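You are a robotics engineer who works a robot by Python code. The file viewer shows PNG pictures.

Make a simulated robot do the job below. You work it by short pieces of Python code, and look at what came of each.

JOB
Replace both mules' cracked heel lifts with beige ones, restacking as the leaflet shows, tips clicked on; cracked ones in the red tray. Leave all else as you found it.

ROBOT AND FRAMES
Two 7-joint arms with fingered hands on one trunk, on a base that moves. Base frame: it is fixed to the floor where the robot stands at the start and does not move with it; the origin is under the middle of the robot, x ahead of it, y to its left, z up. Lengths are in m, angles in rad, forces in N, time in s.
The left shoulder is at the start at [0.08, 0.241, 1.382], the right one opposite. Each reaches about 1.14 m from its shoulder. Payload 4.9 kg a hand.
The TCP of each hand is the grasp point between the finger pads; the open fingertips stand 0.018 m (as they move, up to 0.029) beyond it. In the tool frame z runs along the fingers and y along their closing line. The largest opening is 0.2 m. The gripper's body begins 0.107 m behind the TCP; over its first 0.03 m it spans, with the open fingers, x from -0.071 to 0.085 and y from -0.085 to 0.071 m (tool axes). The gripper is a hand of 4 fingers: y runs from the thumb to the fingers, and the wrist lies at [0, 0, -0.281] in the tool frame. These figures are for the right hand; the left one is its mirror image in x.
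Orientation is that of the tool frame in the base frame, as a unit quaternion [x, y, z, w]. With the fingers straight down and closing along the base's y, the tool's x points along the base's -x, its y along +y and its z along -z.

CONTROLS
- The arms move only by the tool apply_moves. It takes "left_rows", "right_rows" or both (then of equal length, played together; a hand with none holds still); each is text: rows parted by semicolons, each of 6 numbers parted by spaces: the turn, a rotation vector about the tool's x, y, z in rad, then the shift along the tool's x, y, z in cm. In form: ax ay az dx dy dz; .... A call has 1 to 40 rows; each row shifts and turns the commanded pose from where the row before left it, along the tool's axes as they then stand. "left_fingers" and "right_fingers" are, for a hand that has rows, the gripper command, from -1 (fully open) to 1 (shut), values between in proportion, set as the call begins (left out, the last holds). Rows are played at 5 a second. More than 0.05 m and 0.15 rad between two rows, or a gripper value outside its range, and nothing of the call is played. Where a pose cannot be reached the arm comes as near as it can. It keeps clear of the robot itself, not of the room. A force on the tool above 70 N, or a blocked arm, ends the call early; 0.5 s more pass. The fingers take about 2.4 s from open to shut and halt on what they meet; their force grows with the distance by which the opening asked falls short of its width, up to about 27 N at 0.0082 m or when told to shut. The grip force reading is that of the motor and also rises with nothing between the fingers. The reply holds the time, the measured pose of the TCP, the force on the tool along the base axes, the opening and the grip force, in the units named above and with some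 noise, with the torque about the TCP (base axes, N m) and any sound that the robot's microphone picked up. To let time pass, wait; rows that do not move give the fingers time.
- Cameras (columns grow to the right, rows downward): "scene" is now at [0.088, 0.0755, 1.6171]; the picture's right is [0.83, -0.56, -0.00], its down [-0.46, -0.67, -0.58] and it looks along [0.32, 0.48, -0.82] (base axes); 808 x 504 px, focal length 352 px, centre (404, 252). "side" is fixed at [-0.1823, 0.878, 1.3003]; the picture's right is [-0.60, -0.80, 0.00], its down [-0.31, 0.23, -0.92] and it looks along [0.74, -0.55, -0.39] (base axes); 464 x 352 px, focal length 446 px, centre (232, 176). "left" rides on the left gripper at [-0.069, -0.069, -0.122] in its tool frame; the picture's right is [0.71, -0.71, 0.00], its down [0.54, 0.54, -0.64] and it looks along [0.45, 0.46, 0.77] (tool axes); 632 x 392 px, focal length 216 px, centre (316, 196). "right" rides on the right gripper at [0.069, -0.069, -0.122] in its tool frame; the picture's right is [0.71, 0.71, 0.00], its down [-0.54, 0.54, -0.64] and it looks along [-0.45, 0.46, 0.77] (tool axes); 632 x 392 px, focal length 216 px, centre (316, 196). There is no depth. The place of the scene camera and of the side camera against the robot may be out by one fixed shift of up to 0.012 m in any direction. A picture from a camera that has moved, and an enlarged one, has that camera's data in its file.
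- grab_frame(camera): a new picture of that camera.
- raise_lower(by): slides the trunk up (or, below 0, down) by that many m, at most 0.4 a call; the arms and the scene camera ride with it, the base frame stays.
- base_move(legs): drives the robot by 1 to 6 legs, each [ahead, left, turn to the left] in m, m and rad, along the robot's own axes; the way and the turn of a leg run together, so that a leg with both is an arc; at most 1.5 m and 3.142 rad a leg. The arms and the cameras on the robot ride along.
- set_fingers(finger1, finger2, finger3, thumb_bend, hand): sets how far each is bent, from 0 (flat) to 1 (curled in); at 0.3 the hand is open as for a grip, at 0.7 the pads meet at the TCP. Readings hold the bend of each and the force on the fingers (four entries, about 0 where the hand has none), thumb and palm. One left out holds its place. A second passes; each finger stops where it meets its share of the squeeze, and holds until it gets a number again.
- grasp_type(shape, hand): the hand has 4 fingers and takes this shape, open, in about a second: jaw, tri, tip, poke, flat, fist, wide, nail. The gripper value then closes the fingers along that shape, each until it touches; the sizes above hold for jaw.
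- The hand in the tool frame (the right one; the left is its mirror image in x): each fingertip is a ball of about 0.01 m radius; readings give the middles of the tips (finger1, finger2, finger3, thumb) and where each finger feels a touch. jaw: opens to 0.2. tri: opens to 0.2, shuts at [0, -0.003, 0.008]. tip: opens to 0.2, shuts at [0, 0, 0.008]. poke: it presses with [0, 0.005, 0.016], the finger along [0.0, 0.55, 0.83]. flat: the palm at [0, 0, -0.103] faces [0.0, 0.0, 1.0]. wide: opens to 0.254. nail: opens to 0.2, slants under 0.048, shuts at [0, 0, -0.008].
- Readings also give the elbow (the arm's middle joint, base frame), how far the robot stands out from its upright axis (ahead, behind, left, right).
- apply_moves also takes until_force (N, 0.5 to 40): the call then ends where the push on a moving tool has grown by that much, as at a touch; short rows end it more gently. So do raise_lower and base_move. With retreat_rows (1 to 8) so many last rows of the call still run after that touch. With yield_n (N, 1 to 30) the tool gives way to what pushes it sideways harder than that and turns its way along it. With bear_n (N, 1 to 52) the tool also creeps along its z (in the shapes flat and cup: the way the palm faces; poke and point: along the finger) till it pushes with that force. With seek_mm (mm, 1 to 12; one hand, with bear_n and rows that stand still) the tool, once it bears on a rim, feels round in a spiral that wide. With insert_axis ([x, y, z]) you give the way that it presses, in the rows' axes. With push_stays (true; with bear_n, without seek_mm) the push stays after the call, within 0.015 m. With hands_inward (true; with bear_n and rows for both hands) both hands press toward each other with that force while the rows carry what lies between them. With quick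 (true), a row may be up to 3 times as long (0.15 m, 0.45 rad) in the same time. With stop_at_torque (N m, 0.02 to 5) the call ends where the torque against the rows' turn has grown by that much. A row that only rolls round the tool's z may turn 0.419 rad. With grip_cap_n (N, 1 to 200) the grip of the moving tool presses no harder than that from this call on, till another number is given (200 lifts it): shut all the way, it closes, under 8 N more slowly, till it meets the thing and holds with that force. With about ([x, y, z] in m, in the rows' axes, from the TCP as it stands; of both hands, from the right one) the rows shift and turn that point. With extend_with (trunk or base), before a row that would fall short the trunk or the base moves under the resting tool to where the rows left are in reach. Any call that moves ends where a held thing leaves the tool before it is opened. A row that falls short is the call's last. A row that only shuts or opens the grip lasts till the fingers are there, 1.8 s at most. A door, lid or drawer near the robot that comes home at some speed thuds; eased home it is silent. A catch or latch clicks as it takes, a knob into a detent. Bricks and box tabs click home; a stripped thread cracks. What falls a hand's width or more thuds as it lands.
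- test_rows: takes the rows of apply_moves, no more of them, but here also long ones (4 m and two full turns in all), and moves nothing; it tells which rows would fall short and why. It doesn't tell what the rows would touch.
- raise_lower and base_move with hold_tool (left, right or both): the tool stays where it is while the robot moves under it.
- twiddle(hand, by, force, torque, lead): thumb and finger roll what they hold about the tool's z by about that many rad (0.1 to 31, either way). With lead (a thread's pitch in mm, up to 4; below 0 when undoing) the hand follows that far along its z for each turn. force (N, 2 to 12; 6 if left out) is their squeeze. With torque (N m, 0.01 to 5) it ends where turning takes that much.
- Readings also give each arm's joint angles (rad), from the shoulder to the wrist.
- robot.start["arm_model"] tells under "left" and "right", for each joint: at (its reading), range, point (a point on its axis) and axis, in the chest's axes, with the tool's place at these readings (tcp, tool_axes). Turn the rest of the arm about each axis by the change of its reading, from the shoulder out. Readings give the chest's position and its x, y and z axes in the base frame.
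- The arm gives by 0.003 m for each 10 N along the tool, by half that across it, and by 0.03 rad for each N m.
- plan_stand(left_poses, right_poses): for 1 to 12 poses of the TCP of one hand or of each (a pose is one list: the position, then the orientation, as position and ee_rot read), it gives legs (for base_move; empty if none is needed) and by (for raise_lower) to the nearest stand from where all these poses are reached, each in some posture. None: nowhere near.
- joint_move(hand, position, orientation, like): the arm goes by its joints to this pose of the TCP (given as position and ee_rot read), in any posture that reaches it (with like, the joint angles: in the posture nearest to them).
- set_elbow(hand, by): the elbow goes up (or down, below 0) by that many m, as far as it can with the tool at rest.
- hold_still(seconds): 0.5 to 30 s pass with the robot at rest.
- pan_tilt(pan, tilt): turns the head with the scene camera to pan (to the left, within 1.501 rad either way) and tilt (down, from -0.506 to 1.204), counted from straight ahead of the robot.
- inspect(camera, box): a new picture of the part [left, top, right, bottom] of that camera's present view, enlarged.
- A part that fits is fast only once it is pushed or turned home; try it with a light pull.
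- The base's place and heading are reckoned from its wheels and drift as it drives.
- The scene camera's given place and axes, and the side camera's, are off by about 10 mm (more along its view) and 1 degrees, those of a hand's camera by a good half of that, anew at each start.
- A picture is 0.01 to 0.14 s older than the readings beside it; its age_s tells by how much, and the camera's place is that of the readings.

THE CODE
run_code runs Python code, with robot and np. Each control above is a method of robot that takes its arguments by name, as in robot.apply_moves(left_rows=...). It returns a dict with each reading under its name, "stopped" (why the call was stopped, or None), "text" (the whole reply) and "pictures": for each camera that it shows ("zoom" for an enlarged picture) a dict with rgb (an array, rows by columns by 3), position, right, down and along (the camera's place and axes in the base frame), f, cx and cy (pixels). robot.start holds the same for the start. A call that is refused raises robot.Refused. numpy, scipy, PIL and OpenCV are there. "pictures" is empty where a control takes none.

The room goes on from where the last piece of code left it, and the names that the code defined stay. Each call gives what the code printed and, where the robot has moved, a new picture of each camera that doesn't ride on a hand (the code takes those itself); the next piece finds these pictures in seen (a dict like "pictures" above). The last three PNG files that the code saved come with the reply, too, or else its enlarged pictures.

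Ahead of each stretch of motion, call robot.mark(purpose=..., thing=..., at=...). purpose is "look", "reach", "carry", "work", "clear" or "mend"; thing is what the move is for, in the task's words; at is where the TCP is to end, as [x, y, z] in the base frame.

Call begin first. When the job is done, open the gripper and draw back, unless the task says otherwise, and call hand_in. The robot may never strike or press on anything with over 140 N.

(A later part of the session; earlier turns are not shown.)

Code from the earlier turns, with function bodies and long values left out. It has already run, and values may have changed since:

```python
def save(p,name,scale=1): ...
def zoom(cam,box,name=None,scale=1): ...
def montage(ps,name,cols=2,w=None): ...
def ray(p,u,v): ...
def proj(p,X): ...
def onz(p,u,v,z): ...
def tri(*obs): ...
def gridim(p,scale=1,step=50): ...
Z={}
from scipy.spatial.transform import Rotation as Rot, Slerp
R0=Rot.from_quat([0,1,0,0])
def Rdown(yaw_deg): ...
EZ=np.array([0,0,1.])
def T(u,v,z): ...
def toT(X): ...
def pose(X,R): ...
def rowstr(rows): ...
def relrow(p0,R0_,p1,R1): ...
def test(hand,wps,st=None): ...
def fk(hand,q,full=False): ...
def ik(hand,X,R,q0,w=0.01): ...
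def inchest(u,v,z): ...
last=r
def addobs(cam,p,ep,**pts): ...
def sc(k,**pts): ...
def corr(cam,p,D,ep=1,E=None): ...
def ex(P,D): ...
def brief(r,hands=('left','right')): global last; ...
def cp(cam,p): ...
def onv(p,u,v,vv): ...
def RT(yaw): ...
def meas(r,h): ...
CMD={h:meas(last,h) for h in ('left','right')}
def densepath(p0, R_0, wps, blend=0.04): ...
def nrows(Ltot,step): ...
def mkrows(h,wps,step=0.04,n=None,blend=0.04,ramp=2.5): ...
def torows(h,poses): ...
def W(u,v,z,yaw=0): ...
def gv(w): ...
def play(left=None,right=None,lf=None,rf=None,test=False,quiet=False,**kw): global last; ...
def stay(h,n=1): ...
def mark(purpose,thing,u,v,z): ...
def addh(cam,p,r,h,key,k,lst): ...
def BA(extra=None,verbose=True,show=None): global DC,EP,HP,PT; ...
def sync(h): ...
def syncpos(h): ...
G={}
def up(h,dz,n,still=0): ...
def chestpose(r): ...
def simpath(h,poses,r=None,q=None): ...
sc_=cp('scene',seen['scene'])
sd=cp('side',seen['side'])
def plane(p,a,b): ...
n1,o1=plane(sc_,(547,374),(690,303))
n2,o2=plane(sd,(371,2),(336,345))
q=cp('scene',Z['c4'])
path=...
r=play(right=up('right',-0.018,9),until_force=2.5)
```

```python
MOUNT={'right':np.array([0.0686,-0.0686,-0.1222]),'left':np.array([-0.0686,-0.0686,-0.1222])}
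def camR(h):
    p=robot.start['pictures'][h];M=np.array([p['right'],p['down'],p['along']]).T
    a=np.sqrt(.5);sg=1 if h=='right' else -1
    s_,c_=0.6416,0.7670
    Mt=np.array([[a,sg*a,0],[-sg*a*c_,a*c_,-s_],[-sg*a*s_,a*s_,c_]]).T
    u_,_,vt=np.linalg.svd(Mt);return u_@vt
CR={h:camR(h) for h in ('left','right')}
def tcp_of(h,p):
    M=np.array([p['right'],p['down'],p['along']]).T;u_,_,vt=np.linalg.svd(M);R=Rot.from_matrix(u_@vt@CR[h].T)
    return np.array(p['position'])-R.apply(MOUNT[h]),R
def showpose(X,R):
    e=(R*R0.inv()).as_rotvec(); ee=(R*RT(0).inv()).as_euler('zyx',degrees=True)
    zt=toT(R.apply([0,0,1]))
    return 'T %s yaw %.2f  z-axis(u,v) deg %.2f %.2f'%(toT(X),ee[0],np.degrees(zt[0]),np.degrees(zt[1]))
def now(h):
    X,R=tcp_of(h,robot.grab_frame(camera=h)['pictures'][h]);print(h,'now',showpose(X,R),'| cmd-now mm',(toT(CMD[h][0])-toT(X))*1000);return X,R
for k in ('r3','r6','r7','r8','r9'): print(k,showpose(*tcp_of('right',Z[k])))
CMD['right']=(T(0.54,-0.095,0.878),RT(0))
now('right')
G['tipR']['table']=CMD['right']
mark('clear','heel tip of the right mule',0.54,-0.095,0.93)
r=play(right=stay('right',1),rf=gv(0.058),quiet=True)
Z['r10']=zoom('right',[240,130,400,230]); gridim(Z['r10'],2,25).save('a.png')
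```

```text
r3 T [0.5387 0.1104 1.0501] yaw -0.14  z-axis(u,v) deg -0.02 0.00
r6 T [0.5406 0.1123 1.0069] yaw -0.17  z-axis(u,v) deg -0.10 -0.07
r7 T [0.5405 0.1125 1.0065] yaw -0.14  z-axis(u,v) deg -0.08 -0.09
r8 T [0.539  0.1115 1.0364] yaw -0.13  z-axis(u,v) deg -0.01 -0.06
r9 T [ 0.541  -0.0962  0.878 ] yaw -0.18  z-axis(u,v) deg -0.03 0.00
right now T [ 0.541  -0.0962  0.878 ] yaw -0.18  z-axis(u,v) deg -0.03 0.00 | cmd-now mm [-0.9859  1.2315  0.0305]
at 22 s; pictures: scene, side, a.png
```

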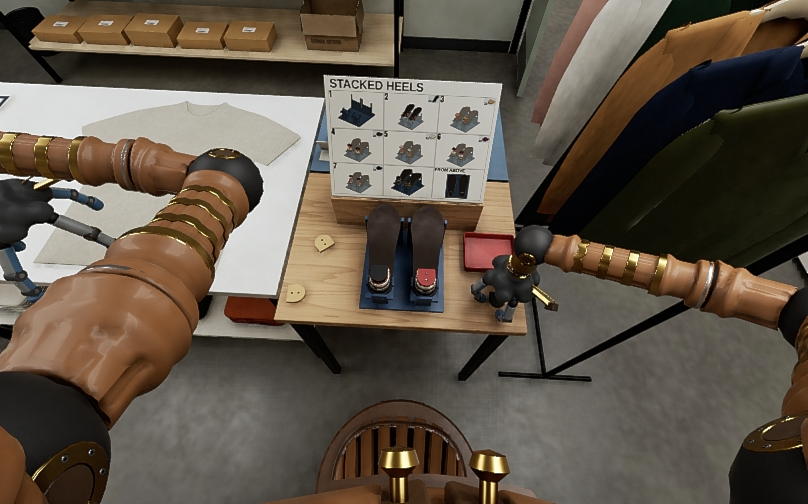

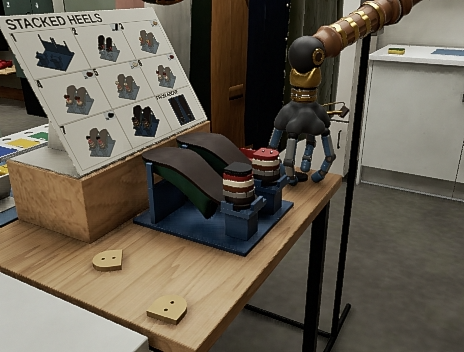

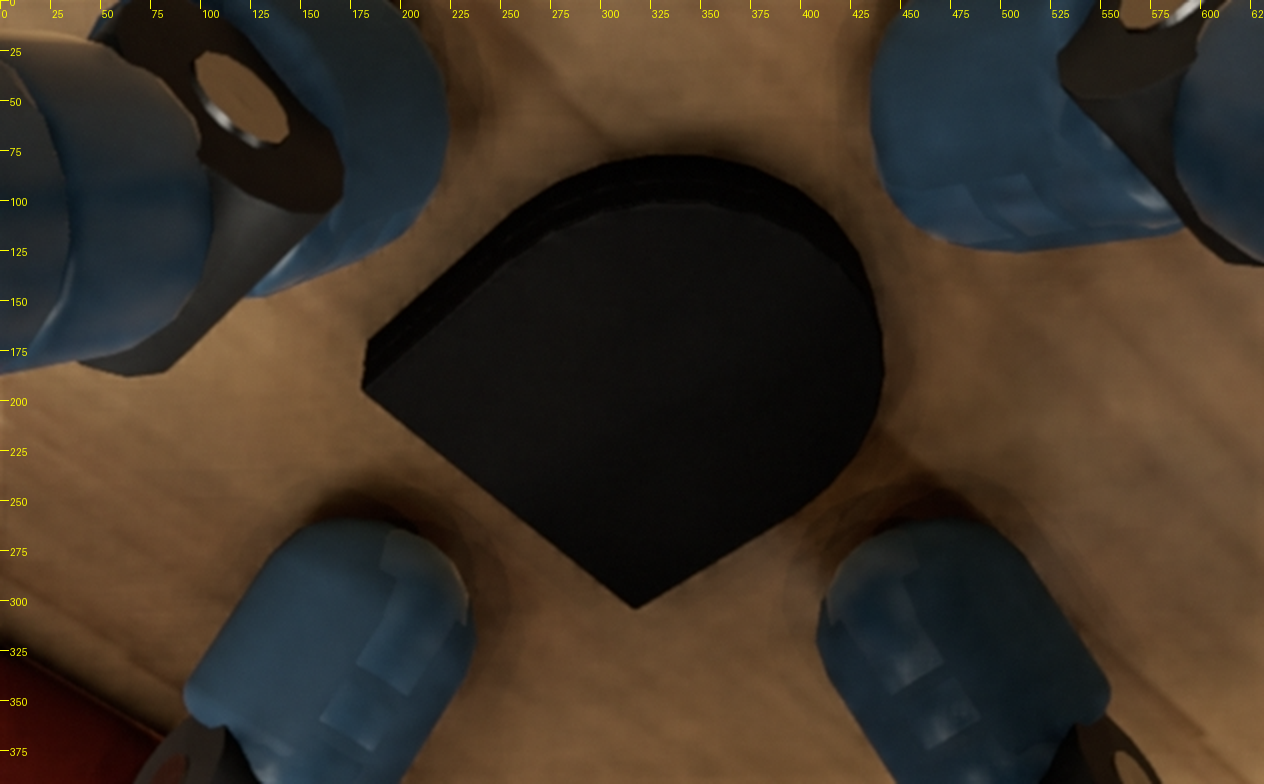

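```python
G['tipR']['tablepic']=Z['r10']
mark('reach','heel tip of the left mule',0.539,0.227,1.009)
path=mkrows('right',[W(0.54,-0.095,0.96),W(0.535,-0.01,1.055),W(0.539,0.227,1.055),W(0.539,0.227,1.03)],step=0.038,blend=[0.05,0.05,0.025],ramp=3)
r=play(right=path)
now('right')
Z['r11']=zoom('right',[250,110,410,230]); gridim(Z['r11'],2.5,25).save('a.png')
Z['s8']=zoom('side',[205,130,283,189]); gridim(Z['s8'],2,25).save('b.png')
```

```text
right cmd-meas [-1.0694  0.3488  0.3   ]
t 26.1 stopped: None
right T [0.5401 0.2267 1.0297] yaw -0.11 tilt -0.02 -0.11 F [-0.9 -0.5 -0.8] w 0.0572 gf 0.0 [0.0, 0.0, 0.1, 0.1, 0.0, 0.0]
   q [0.363, 1.059, -1.747, 1.902, 1.03, -1.587, 0.009] elbow [ 0.4994 -0.1871  1.3283]
  > right joints allow a turn about the tool's z of: [3.316, -3.142]
chest [-0.0149, 0.1635, 1.553]
right now T [0.5408 0.225  1.0293] yaw -0.11  z-axis(u,v) deg -0.01 -0.06 | cmd-now mm [-1.7879  1.9571  0.6867]
at 26 s; pictures: scene, side, a.png, b.png
```

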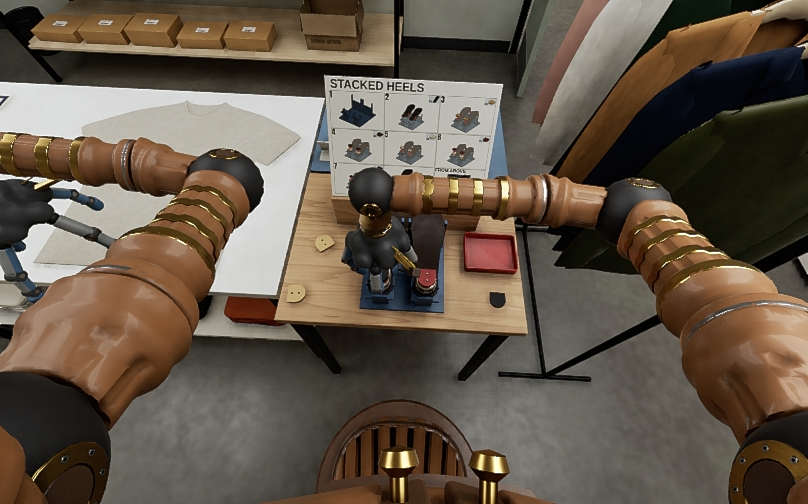

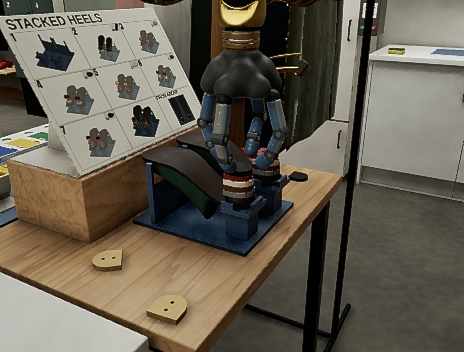

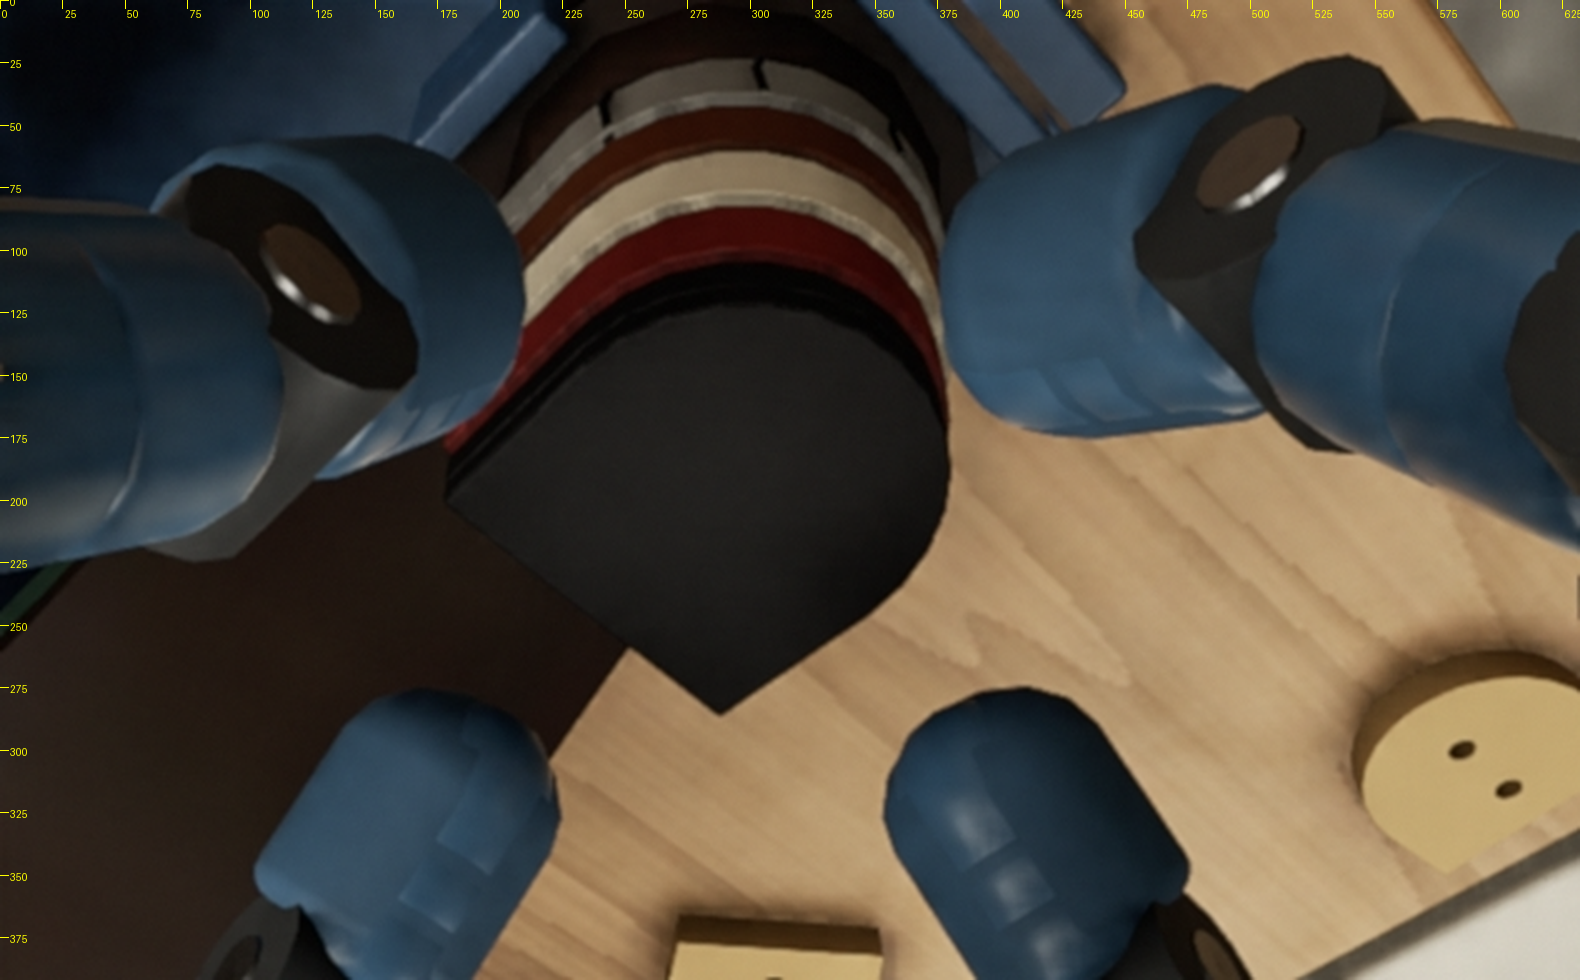

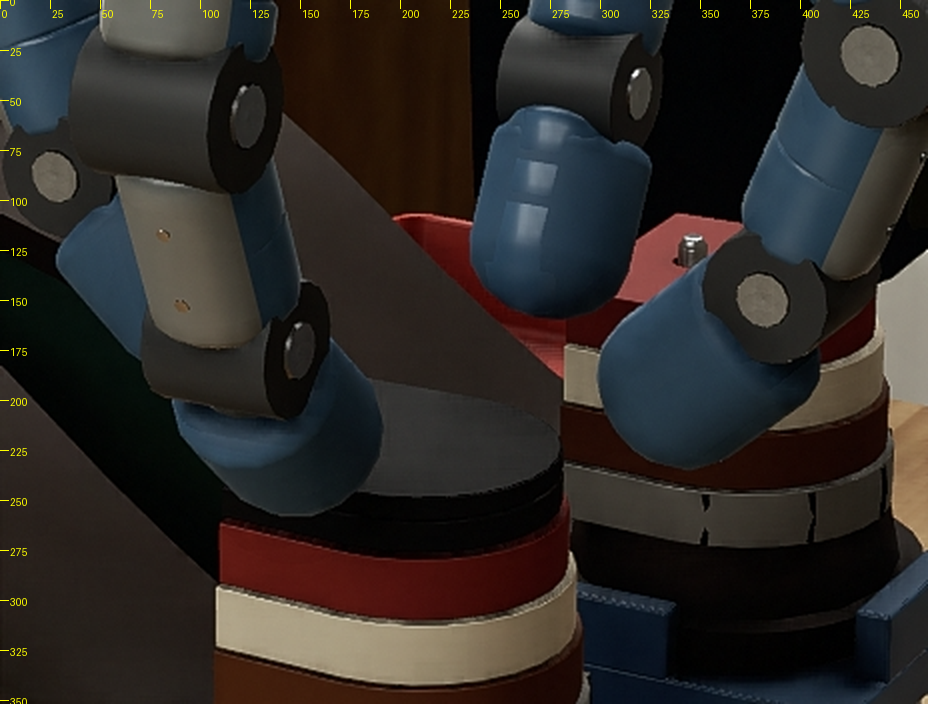

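```python
def toolcam(h,p):
    d=DC[h];M=CR[h];pos=MOUNT[h]+M@d[:3];M=M@Rot.from_rotvec(d[3:]).as_matrix()
    return dict(position=pos,right=M[:,0],down=M[:,1],along=M[:,2],f=p['f'],cx=p['cx'],cy=p['cy'])
def tl(h,p,u,v,z): return onz(toolcam(h,p),u,v,z)
def corners(h,p,a,b,z,k):
    A=tl(h,p,a[0]/k,a[1]/k,z);B=tl(h,p,b[0]/k,b[1]/k,z);m=(A+B)/2;d=B-A
    print('mid',(m*1000).round(2),'len %.2f'%(np.linalg.norm(d)*1000),'ang %.2f'%np.degrees(np.arctan2(d[1],d[0])));return m,d
corners('right',Z['r5'],(286,584),(665,894),1.0505-1.003,2.5)
corners('right',Z['r6'],(445,563),(808,827),1.0072-1.003,2.5)
corners('right',Z['r7'],(354,452),(646,664),1.0072-1.003,2)
corners('right',Z['r9'],(356,454),(646,668),1.0072-1.003,2)
corners('right',Z['r10'],(361,388),(636,610),0.878-0.870,2)
corners('right',Z['r11'],(444,498),(720,716),1.0295-1.003,2.5)
```

```text
mid [-21.05   1.95  47.5 ] len 40.50 ang 90.22
mid [-20.36   2.82   4.2 ] len 40.27 ang 90.23
mid [-20.65   2.93   4.2 ] len 40.51 ang 90.22
mid [-20.88   3.3    4.2 ] len 40.66 ang 90.74
mid [-17.54  -0.42   8.  ] len 39.63 ang 92.50
mid [-20.6    3.17  26.5 ] len 40.87 ang 90.65
at 26 s; pictures: none, as the robot has not moved
```

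```python
r=play(right=mkrows('right',[W(0.539,0.2285,1.0095)],step=0.012),quiet=True)
r=play(right=stay('right',1),rf=1,grip_cap_n=20); print(r.get('right_touch'),r['right_fingertips'])
Z['r12']=zoom('right',[240,130,400,230]); gridim(Z['r12'],2,25).save('a.png')
G['tipL']=dict(pose=CMD['right'],r=last,pic=Z['r12'])
mark('work','heel tip of the left mule',0.539,0.2285,1.035)
r=play(right=up('right',0.005,4),until_force=20)
Z['s9']=zoom('side',[205,140,283,215]); gridim(Z['s9'],2,25).save('b.png')
```

```text
right cmd-meas [-1.1296  0.9965  0.9   ]
t 28.7 stopped: None
right T [0.5401 0.2275 1.0086] yaw -0.11 tilt -0.02 -0.11 F [-0.1 -0.2  0.1] w 0.0395 gf 13.7 [11.8, 12.3, 12.7, 0.0, 11.9, 0.1]
   q [0.361, 1.038, -1.768, 1.871, 1.004, -1.56, -0.005] elbow [ 0.4967 -0.1861  1.3185]
  > right joints allow a turn about the tool's z of: [3.491, -3.142]
chest [-0.0149, 0.1638, 1.553]
[[0.0216, 0.0004, 0.0081], [0.0, 0.0226, 0.0075], [-0.0222, 0.0003, 0.0084], [0.0005, -0.0205, 0.007]] [[0.0297, -0.0002, 0.0082], [0.0013, 0.0294, 0.0072], [-0.0291, -0.0007, 0.0082], [0.0011, -0.0267, 0.0077]]
right cmd-meas [-1.3914  2.1062 -0.1   ]
t 30.0 stopped: None
right T [0.5404 0.2264 1.0146] yaw -0.11 tilt -0.02 -0.11 F [ 0.4 -0.5 -0.2] w 0.0397 gf 14.1 [13.0, 12.7, 14.1, 0.0, 12.0, 0.0]
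   q [0.363, 1.042, -1.761, 1.88, 1.009, -1.569, -0.002] elbow [ 0.4982 -0.1832  1.3197]
  > right joints allow a turn about the tool's z of: [3.491, -3.142]
  > heard: pop
chest [-0.0152, 0.1635, 1.5531]
at 30 s; pictures: scene, side, a.png, b.png
```

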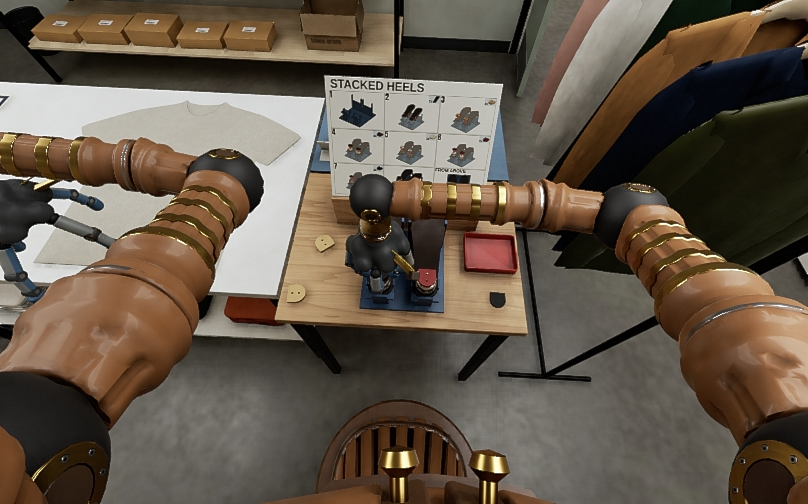

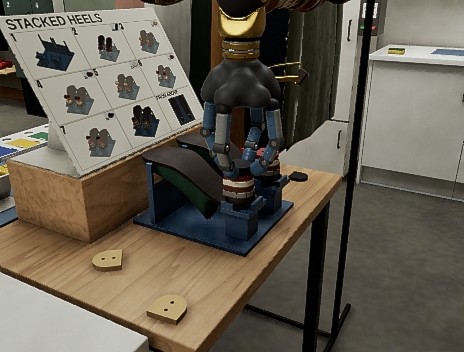

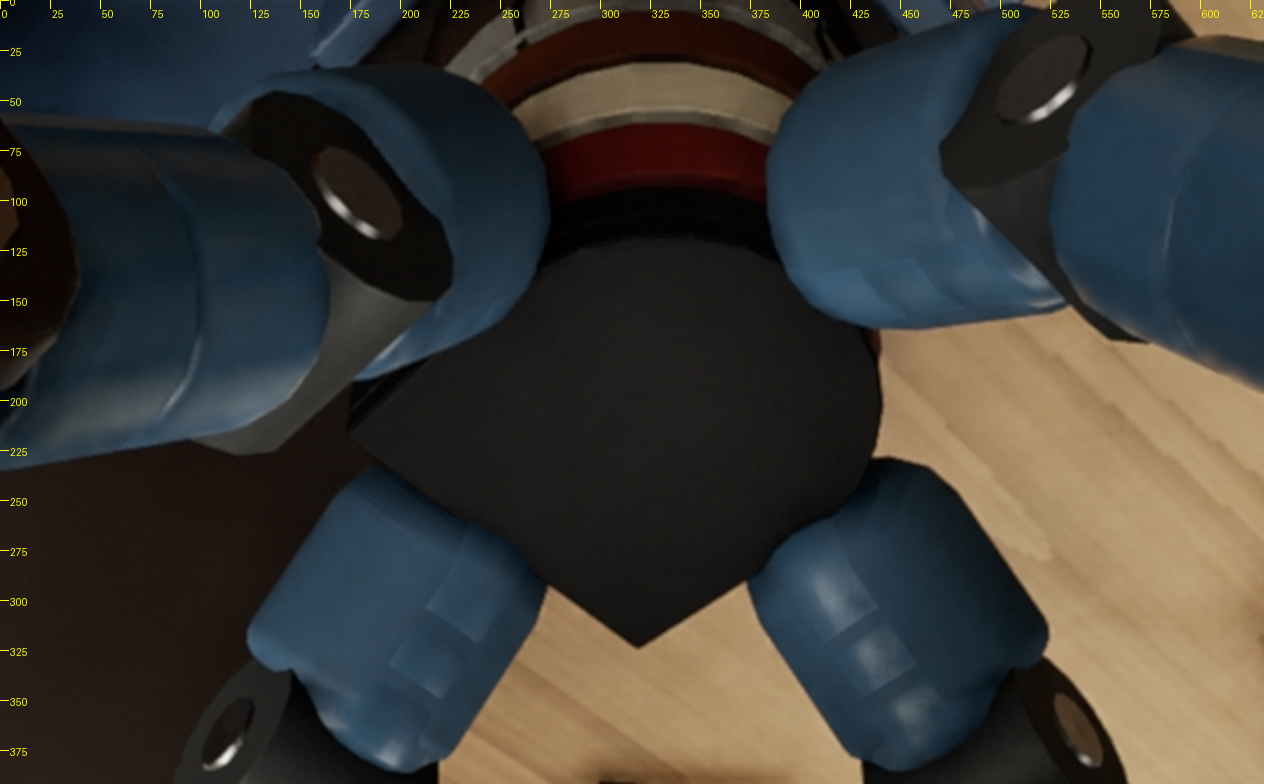

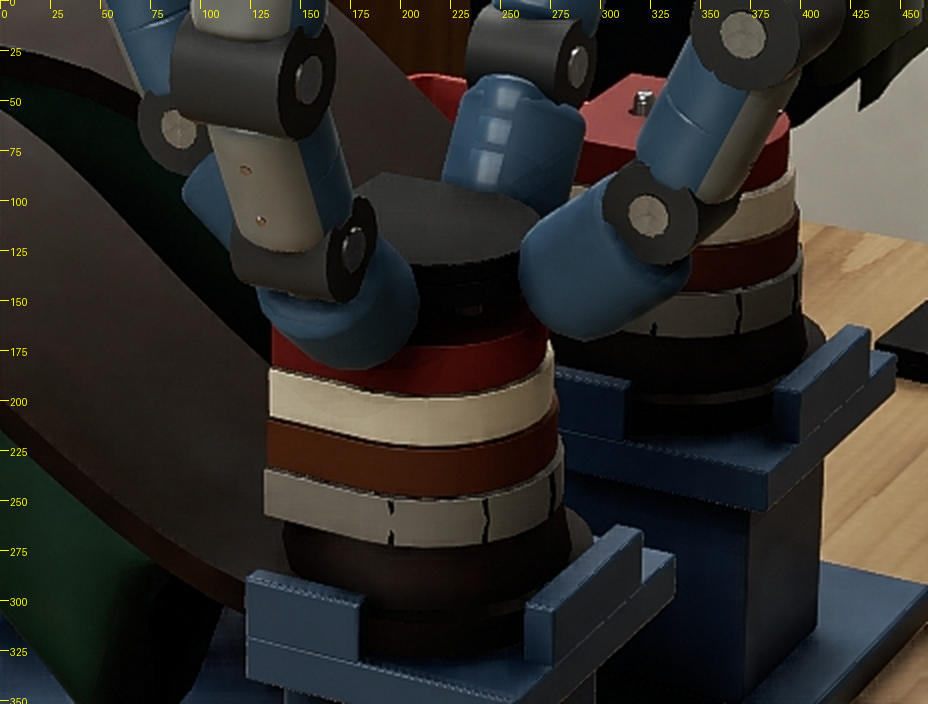

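```python
mark('carry','heel tip of the left mule',0.495,-0.03,0.879)
path=mkrows('right',[W(0.539,0.2285,1.05),W(0.50,-0.03,1.05),W(0.495,-0.03,0.95),W(0.495,-0.03,0.888)],step=0.038,blend=[0.018,0.06,0.03],ramp=3)
path+=[W(0.495,-0.03,0.883),W(0.495,-0.03,0.880),W(0.495,-0.03,0.879)]
for o in path: print(toT(o[0]),end=' ')
r=play(right=path,grip_cap_n=8)
now('right')
Z['r13']=zoom('right',[240,130,400,230])
Z['s10']=zoom('side',[262,140,340,199]); gridim(Z['s10'],2,25).save('b.png')
mark('clear','heel tip of the left mule',0.495,-0.03,0.95)
r=play(right=stay('right',1),rf=gv(0.060),quiet=True)
Z['r14']=zoom('right',[240,130,400,230]); montage([gridim(Z['r13'],1.5,25),gridim(Z['r14'],1.5,25)],'a.png')
G['tipL']['table']=CMD['right'];G['tipL']['tablepic']=Z['r14']
```

```text
[0.539  0.2285 1.0222] [0.5387 0.2263 1.0424] [0.5341 0.1959 1.05  ] [0.5283 0.1578 1.05  ] [0.5226 0.1197 1.05  ] [0.5168 0.0816 1.05  ] [0.5111 0.0434 1.05  ] [0.5052 0.0056 1.0473] [ 0.4996 -0.0244  1.0258] [ 0.4969 -0.03    0.9882] [ 0.4954 -0.03    0.9497] [ 0.495  -0.03    0.9163] [ 0.495  -0.03    0.8957] [ 0.495 -0.03   0.888] [ 0.495 -0.03   0.883] [ 0.495 -0.03   0.88 ] [ 0.495 -0.03   0.879] right cmd-meas [-1.8895  2.9348 -1.2   ]
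t 33.7 stopped: None
right T [ 0.4969 -0.0329  0.8802] yaw -0.11 tilt -0.14 -0.09 F [-0.5  0.9  1.3] w 0.04 gf 5.8 [5.2, 5.8, 7.7, 0.1, 4.4, 0.0]
   q [1.03, 1.044, -2.236, 1.99, 0.785, -1.285, -0.307] elbow [ 0.3442 -0.3936  1.3077]
  > right joints allow a turn about the tool's z of: [4.014, -3.142]
chest [-0.015, 0.1628, 1.5539]
right now T [ 0.4969 -0.0326  0.8777] yaw -0.05  z-axis(u,v) deg 0.01 -0.07 | cmd-now mm [-1.9331  2.5531  1.2773]
at 36 s; pictures: scene, side, b.png, a.png
```

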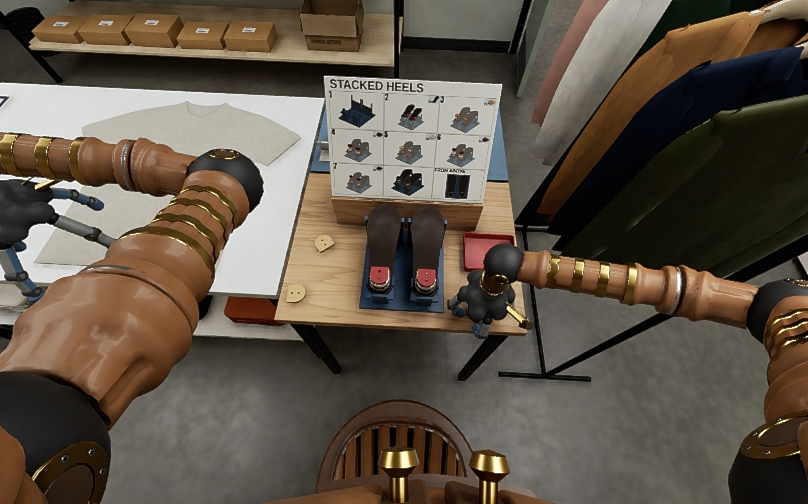

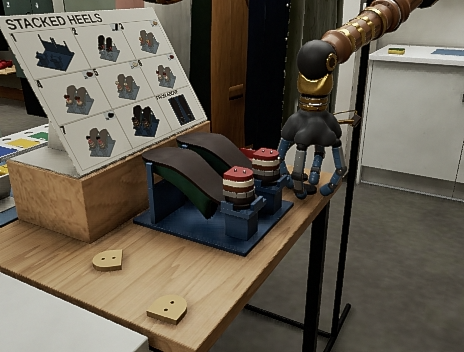

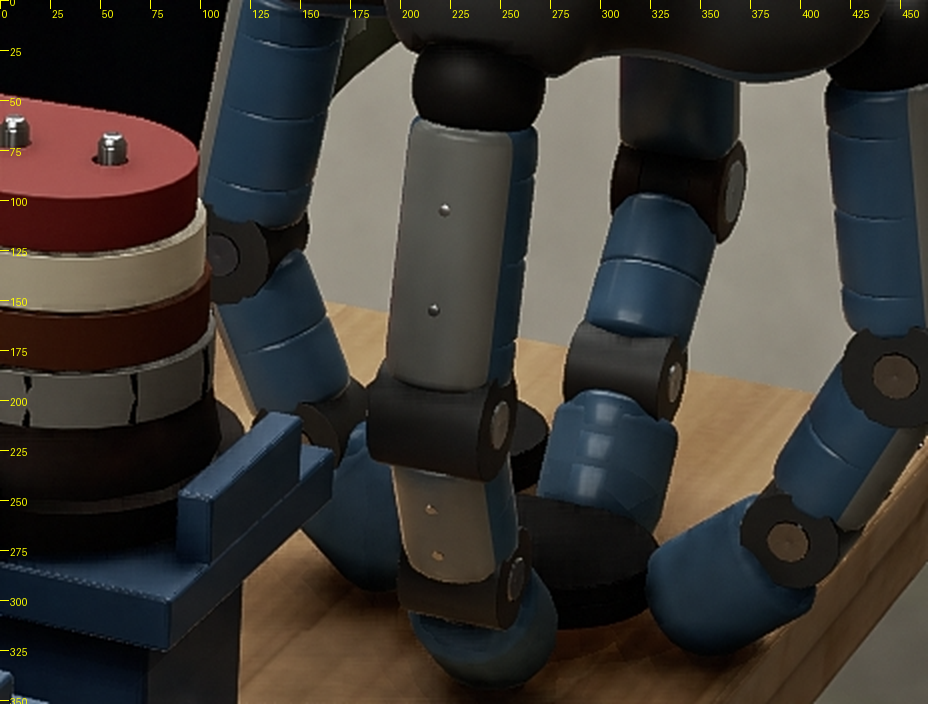

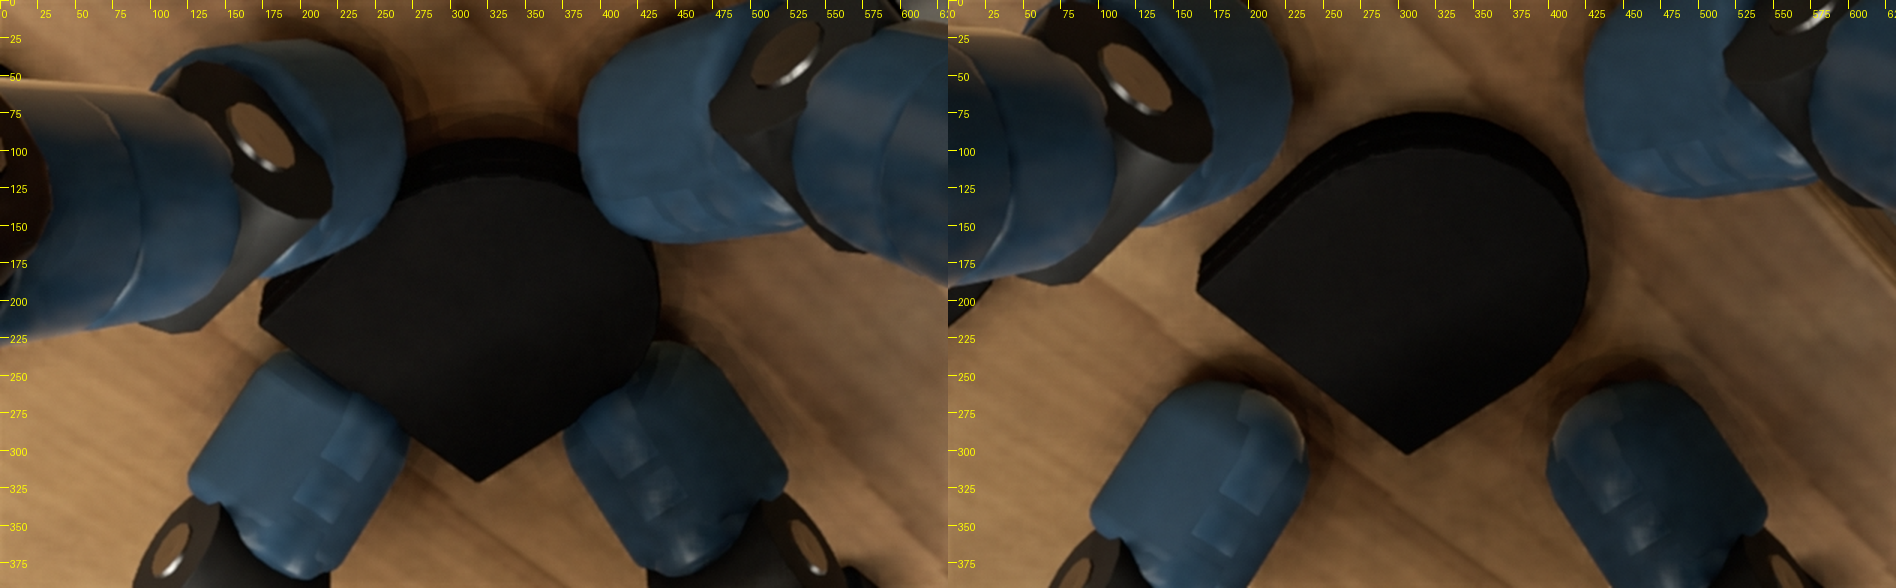

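```python
mark('reach','brown, cream and red lifts of the right mule',0.537,0.113,0.98)
path=mkrows('right',[W(0.495,-0.03,0.96),W(0.50,-0.02,1.045),W(0.5368,0.1132,1.045),W(0.5368,0.1132,1.018)],step=0.036,blend=[0.03,0.05,0.022],ramp=3)
r=play(right=path)
now('right')
Z['r15']=zoom('right',[250,110,410,230]); gridim(Z['r15'],2.5,25).save('a.png')
Z['s11']=zoom('side',[230,125,308,184]); gridim(Z['s11'],2,25).save('b.png')
```

```text
right cmd-meas [0.4184 0.7818 1.1   ]
t 38.6 stopped: None
right T [0.5364 0.1124 1.0169] yaw -0.23 tilt 0.04 -0.36 F [-0.2 -0.5 -0.4] w 0.06 gf 0.1 [0.0, 0.1, 0.0, 0.0, 0.1, 0.0]
   q [0.654, 1.082, -1.88, 2.049, 0.998, -1.55, -0.093] elbow [ 0.4599 -0.2948  1.3328]
  > right joints allow a turn about the tool's z of: [3.491, -3.142]
chest [-0.0155, 0.1618, 1.5509]
right now T [0.5387 0.1113 1.015 ] yaw -0.18  z-axis(u,v) deg -0.04 -0.13 | cmd-now mm [-1.8572  1.8887  3.0021]
at 39 s; pictures: scene, side, a.png, b.png
```

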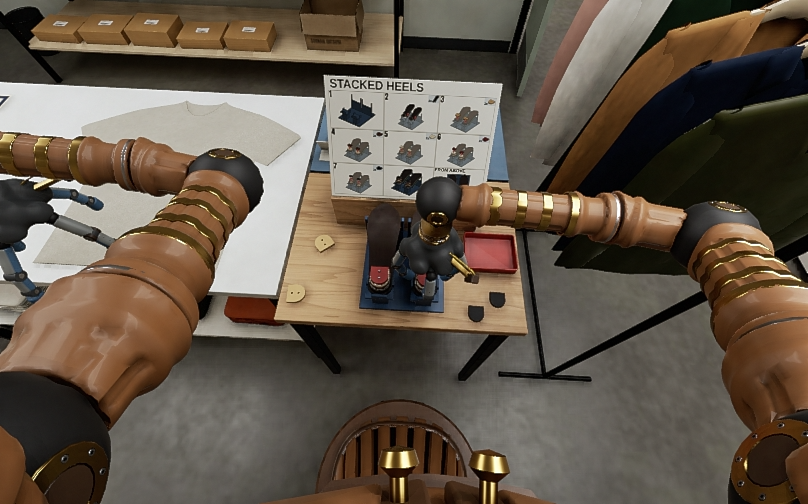

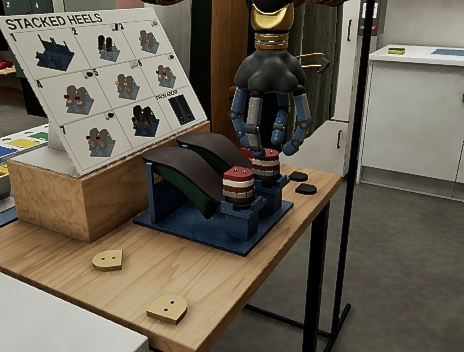

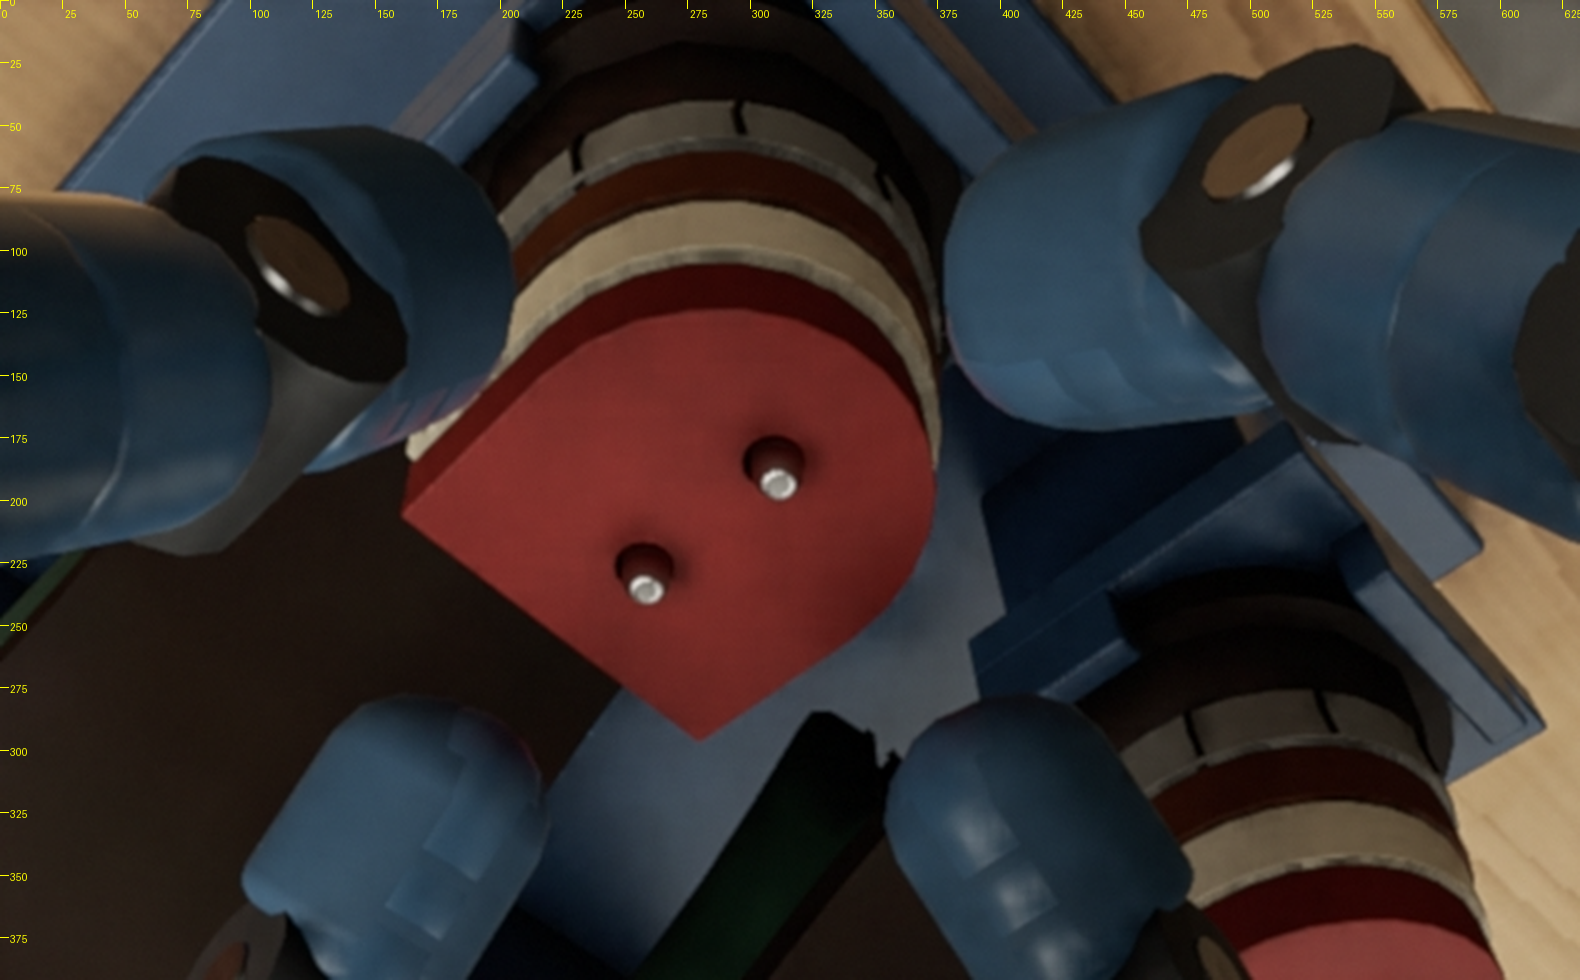

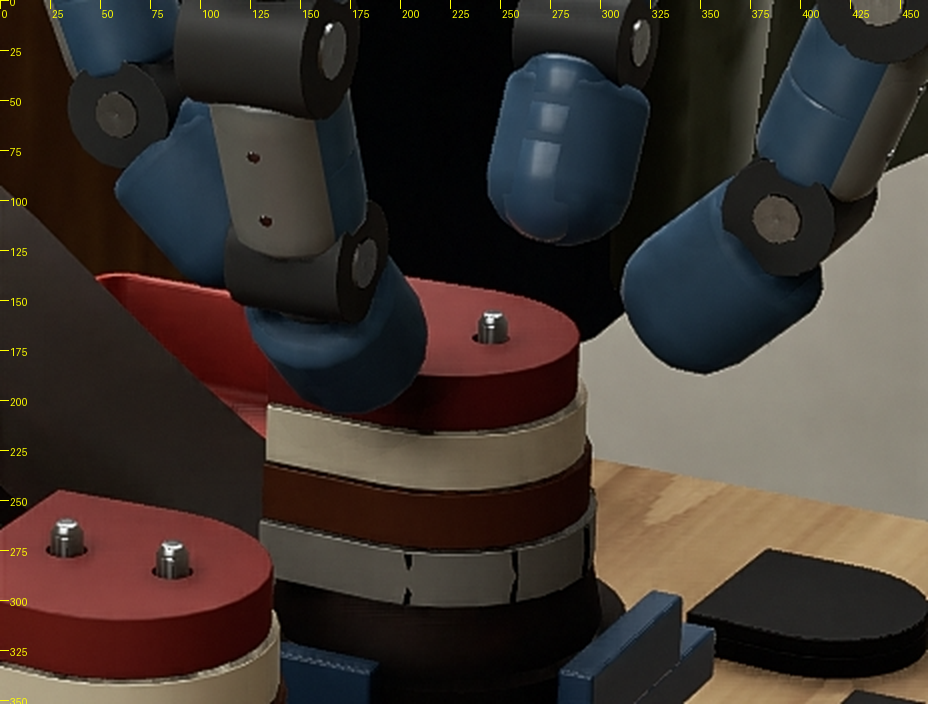

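```python
def piv(k,uv,s,vv): print(k,onv(cp('side',Z[k]),uv[0]/s,uv[1]/s,vv+0.0104),showpose(*tcp_of('right',Z[{'s3':'r3','s4':'r6','s5':'r7','s7':'r8','s8':'r11','s11':'r15','s10':'r13'}[k]])))
piv('s3',(935,347),3,0.111);piv('s4',(1181,477),3,0.111);piv('s5',(746,633),2,0.111);piv('s7',(1066,314),3,0.111);piv('s8',(763,599),2,0.2255);piv('s10',(788,541),2,-0.0326);piv('s11',(776,217),2,0.112)
q=cp('side',Z['s7'])
print('pins',onv(q,593/3,622/3,0.112),onv(q,740/3,649/3,0.112))
print('red corners',onv(q,405/3,699/3,0.112+.0214),onv(q,571/3,587/3,0.112-.0214))
q=cp('side',Z['s11'])
print('pinsL',onv(q,66/2,523/2,0.2265),onv(q,172/2,545/2,0.2265),'pinR',onv(q,492/2,314/2,0.112))
print('tip on table',onv(q,689/2,616/2,-0.096+.022),onv(q,768/2,549/2,-0.096-.019))
corners('right',Z['r15'],(401,517),(700,742),1.016-0.9937,2.5)
corners('right',Z['r15'],(779,486),(646,591),1.016-0.9987,2.5)
```

```text
s3 [0.4761 0.1214 1.0603] T [0.5387 0.1104 1.0501] yaw -0.14  z-axis(u,v) deg -0.02 0.00
s4 [0.481  0.1214 1.0173] T [0.5406 0.1123 1.0069] yaw -0.17  z-axis(u,v) deg -0.10 -0.07
s5 [0.4853 0.1214 0.9604] T [0.5405 0.1125 1.0065] yaw -0.14  z-axis(u,v) deg -0.08 -0.09
s7 [0.4891 0.1214 1.0458] T [0.539  0.1115 1.0364] yaw -0.13  z-axis(u,v) deg -0.01 -0.06
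s8 [0.4775 0.2359 0.9943] T [0.5408 0.225  1.0293] yaw -0.11  z-axis(u,v) deg -0.01 -0.06
s10 [ 0.4472 -0.0222  0.8896] T [ 0.4969 -0.0326  0.8777] yaw -0.05  z-axis(u,v) deg 0.01 -0.07
s11 [0.4767 0.1224 1.0271] T [0.5387 0.1113 1.015 ] yaw -0.18  z-axis(u,v) deg -0.04 -0.13
pins [0.547  0.112  0.9987] [0.5291 0.112  0.9986]
red corners [0.5597 0.1334 0.9942] [0.5597 0.0906 0.9941]
pinsL [0.5476 0.2265 0.9983] [0.5297 0.2265 0.9982] pinR [0.5293 0.112  0.9985]
tip on table [ 0.5638 -0.074   0.8674] [ 0.5626 -0.115   0.8679]
mid [-22.64   0.87  22.3 ] len 42.46 ang 89.86
mid [-0.44  0.87 17.3 ] len 17.76 ang -179.20
at 39 s; pictures: none, as the robot has not moved
```

```python
r=play(right=mkrows('right',[W(0.5371,0.1130,0.980)],step=0.014),quiet=True)
r=play(right=stay('right',1),rf=1,grip_cap_n=8); print(r.get('right_touch'),r['right_fingertips'])
Z['r16']=zoom('right',[235,130,405,260]); gridim(Z['r16'],2,25).save('a.png')
Z['s12']=zoom('side',[230,135,308,194]); gridim(Z['s12'],3,25).save('b.png')
G['stR']=dict(pose=CMD['right'],r=last,pic=Z['r16'])
```

```text
right cmd-meas [-2.5998  0.7812  0.4   ]
t 41.7 stopped: None
right T [0.5397 0.1122 0.9796] yaw -0.11 tilt 0.09 -0.14 F [ 0.6 -0.3  0.6] w 0.0452 gf 7.9 [2.3, 2.6, 1.8, 0.0, 2.8, 0.1]
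   q [0.66, 1.049, -1.925, 1.991, 0.949, -1.501, -0.12] elbow [ 0.451  -0.2918  1.3184]
  > right joints allow a turn about the tool's z of: [3.84, -3.316]
chest [-0.0154, 0.163, 1.5524]
[[0.0258, 0.0004, 0.008], [-0.0015, 0.0246, 0.0077], [-0.0218, -0.0006, 0.0078], [-0.0004, -0.0245, 0.0081]] [[0.0339, 0.0001, 0.008], [-0.0006, 0.033, 0.0083], [-0.0313, -0.0002, 0.0083], [0.0006, -0.0318, 0.0078]]
at 42 s; pictures: scene, side, a.png, b.png
```

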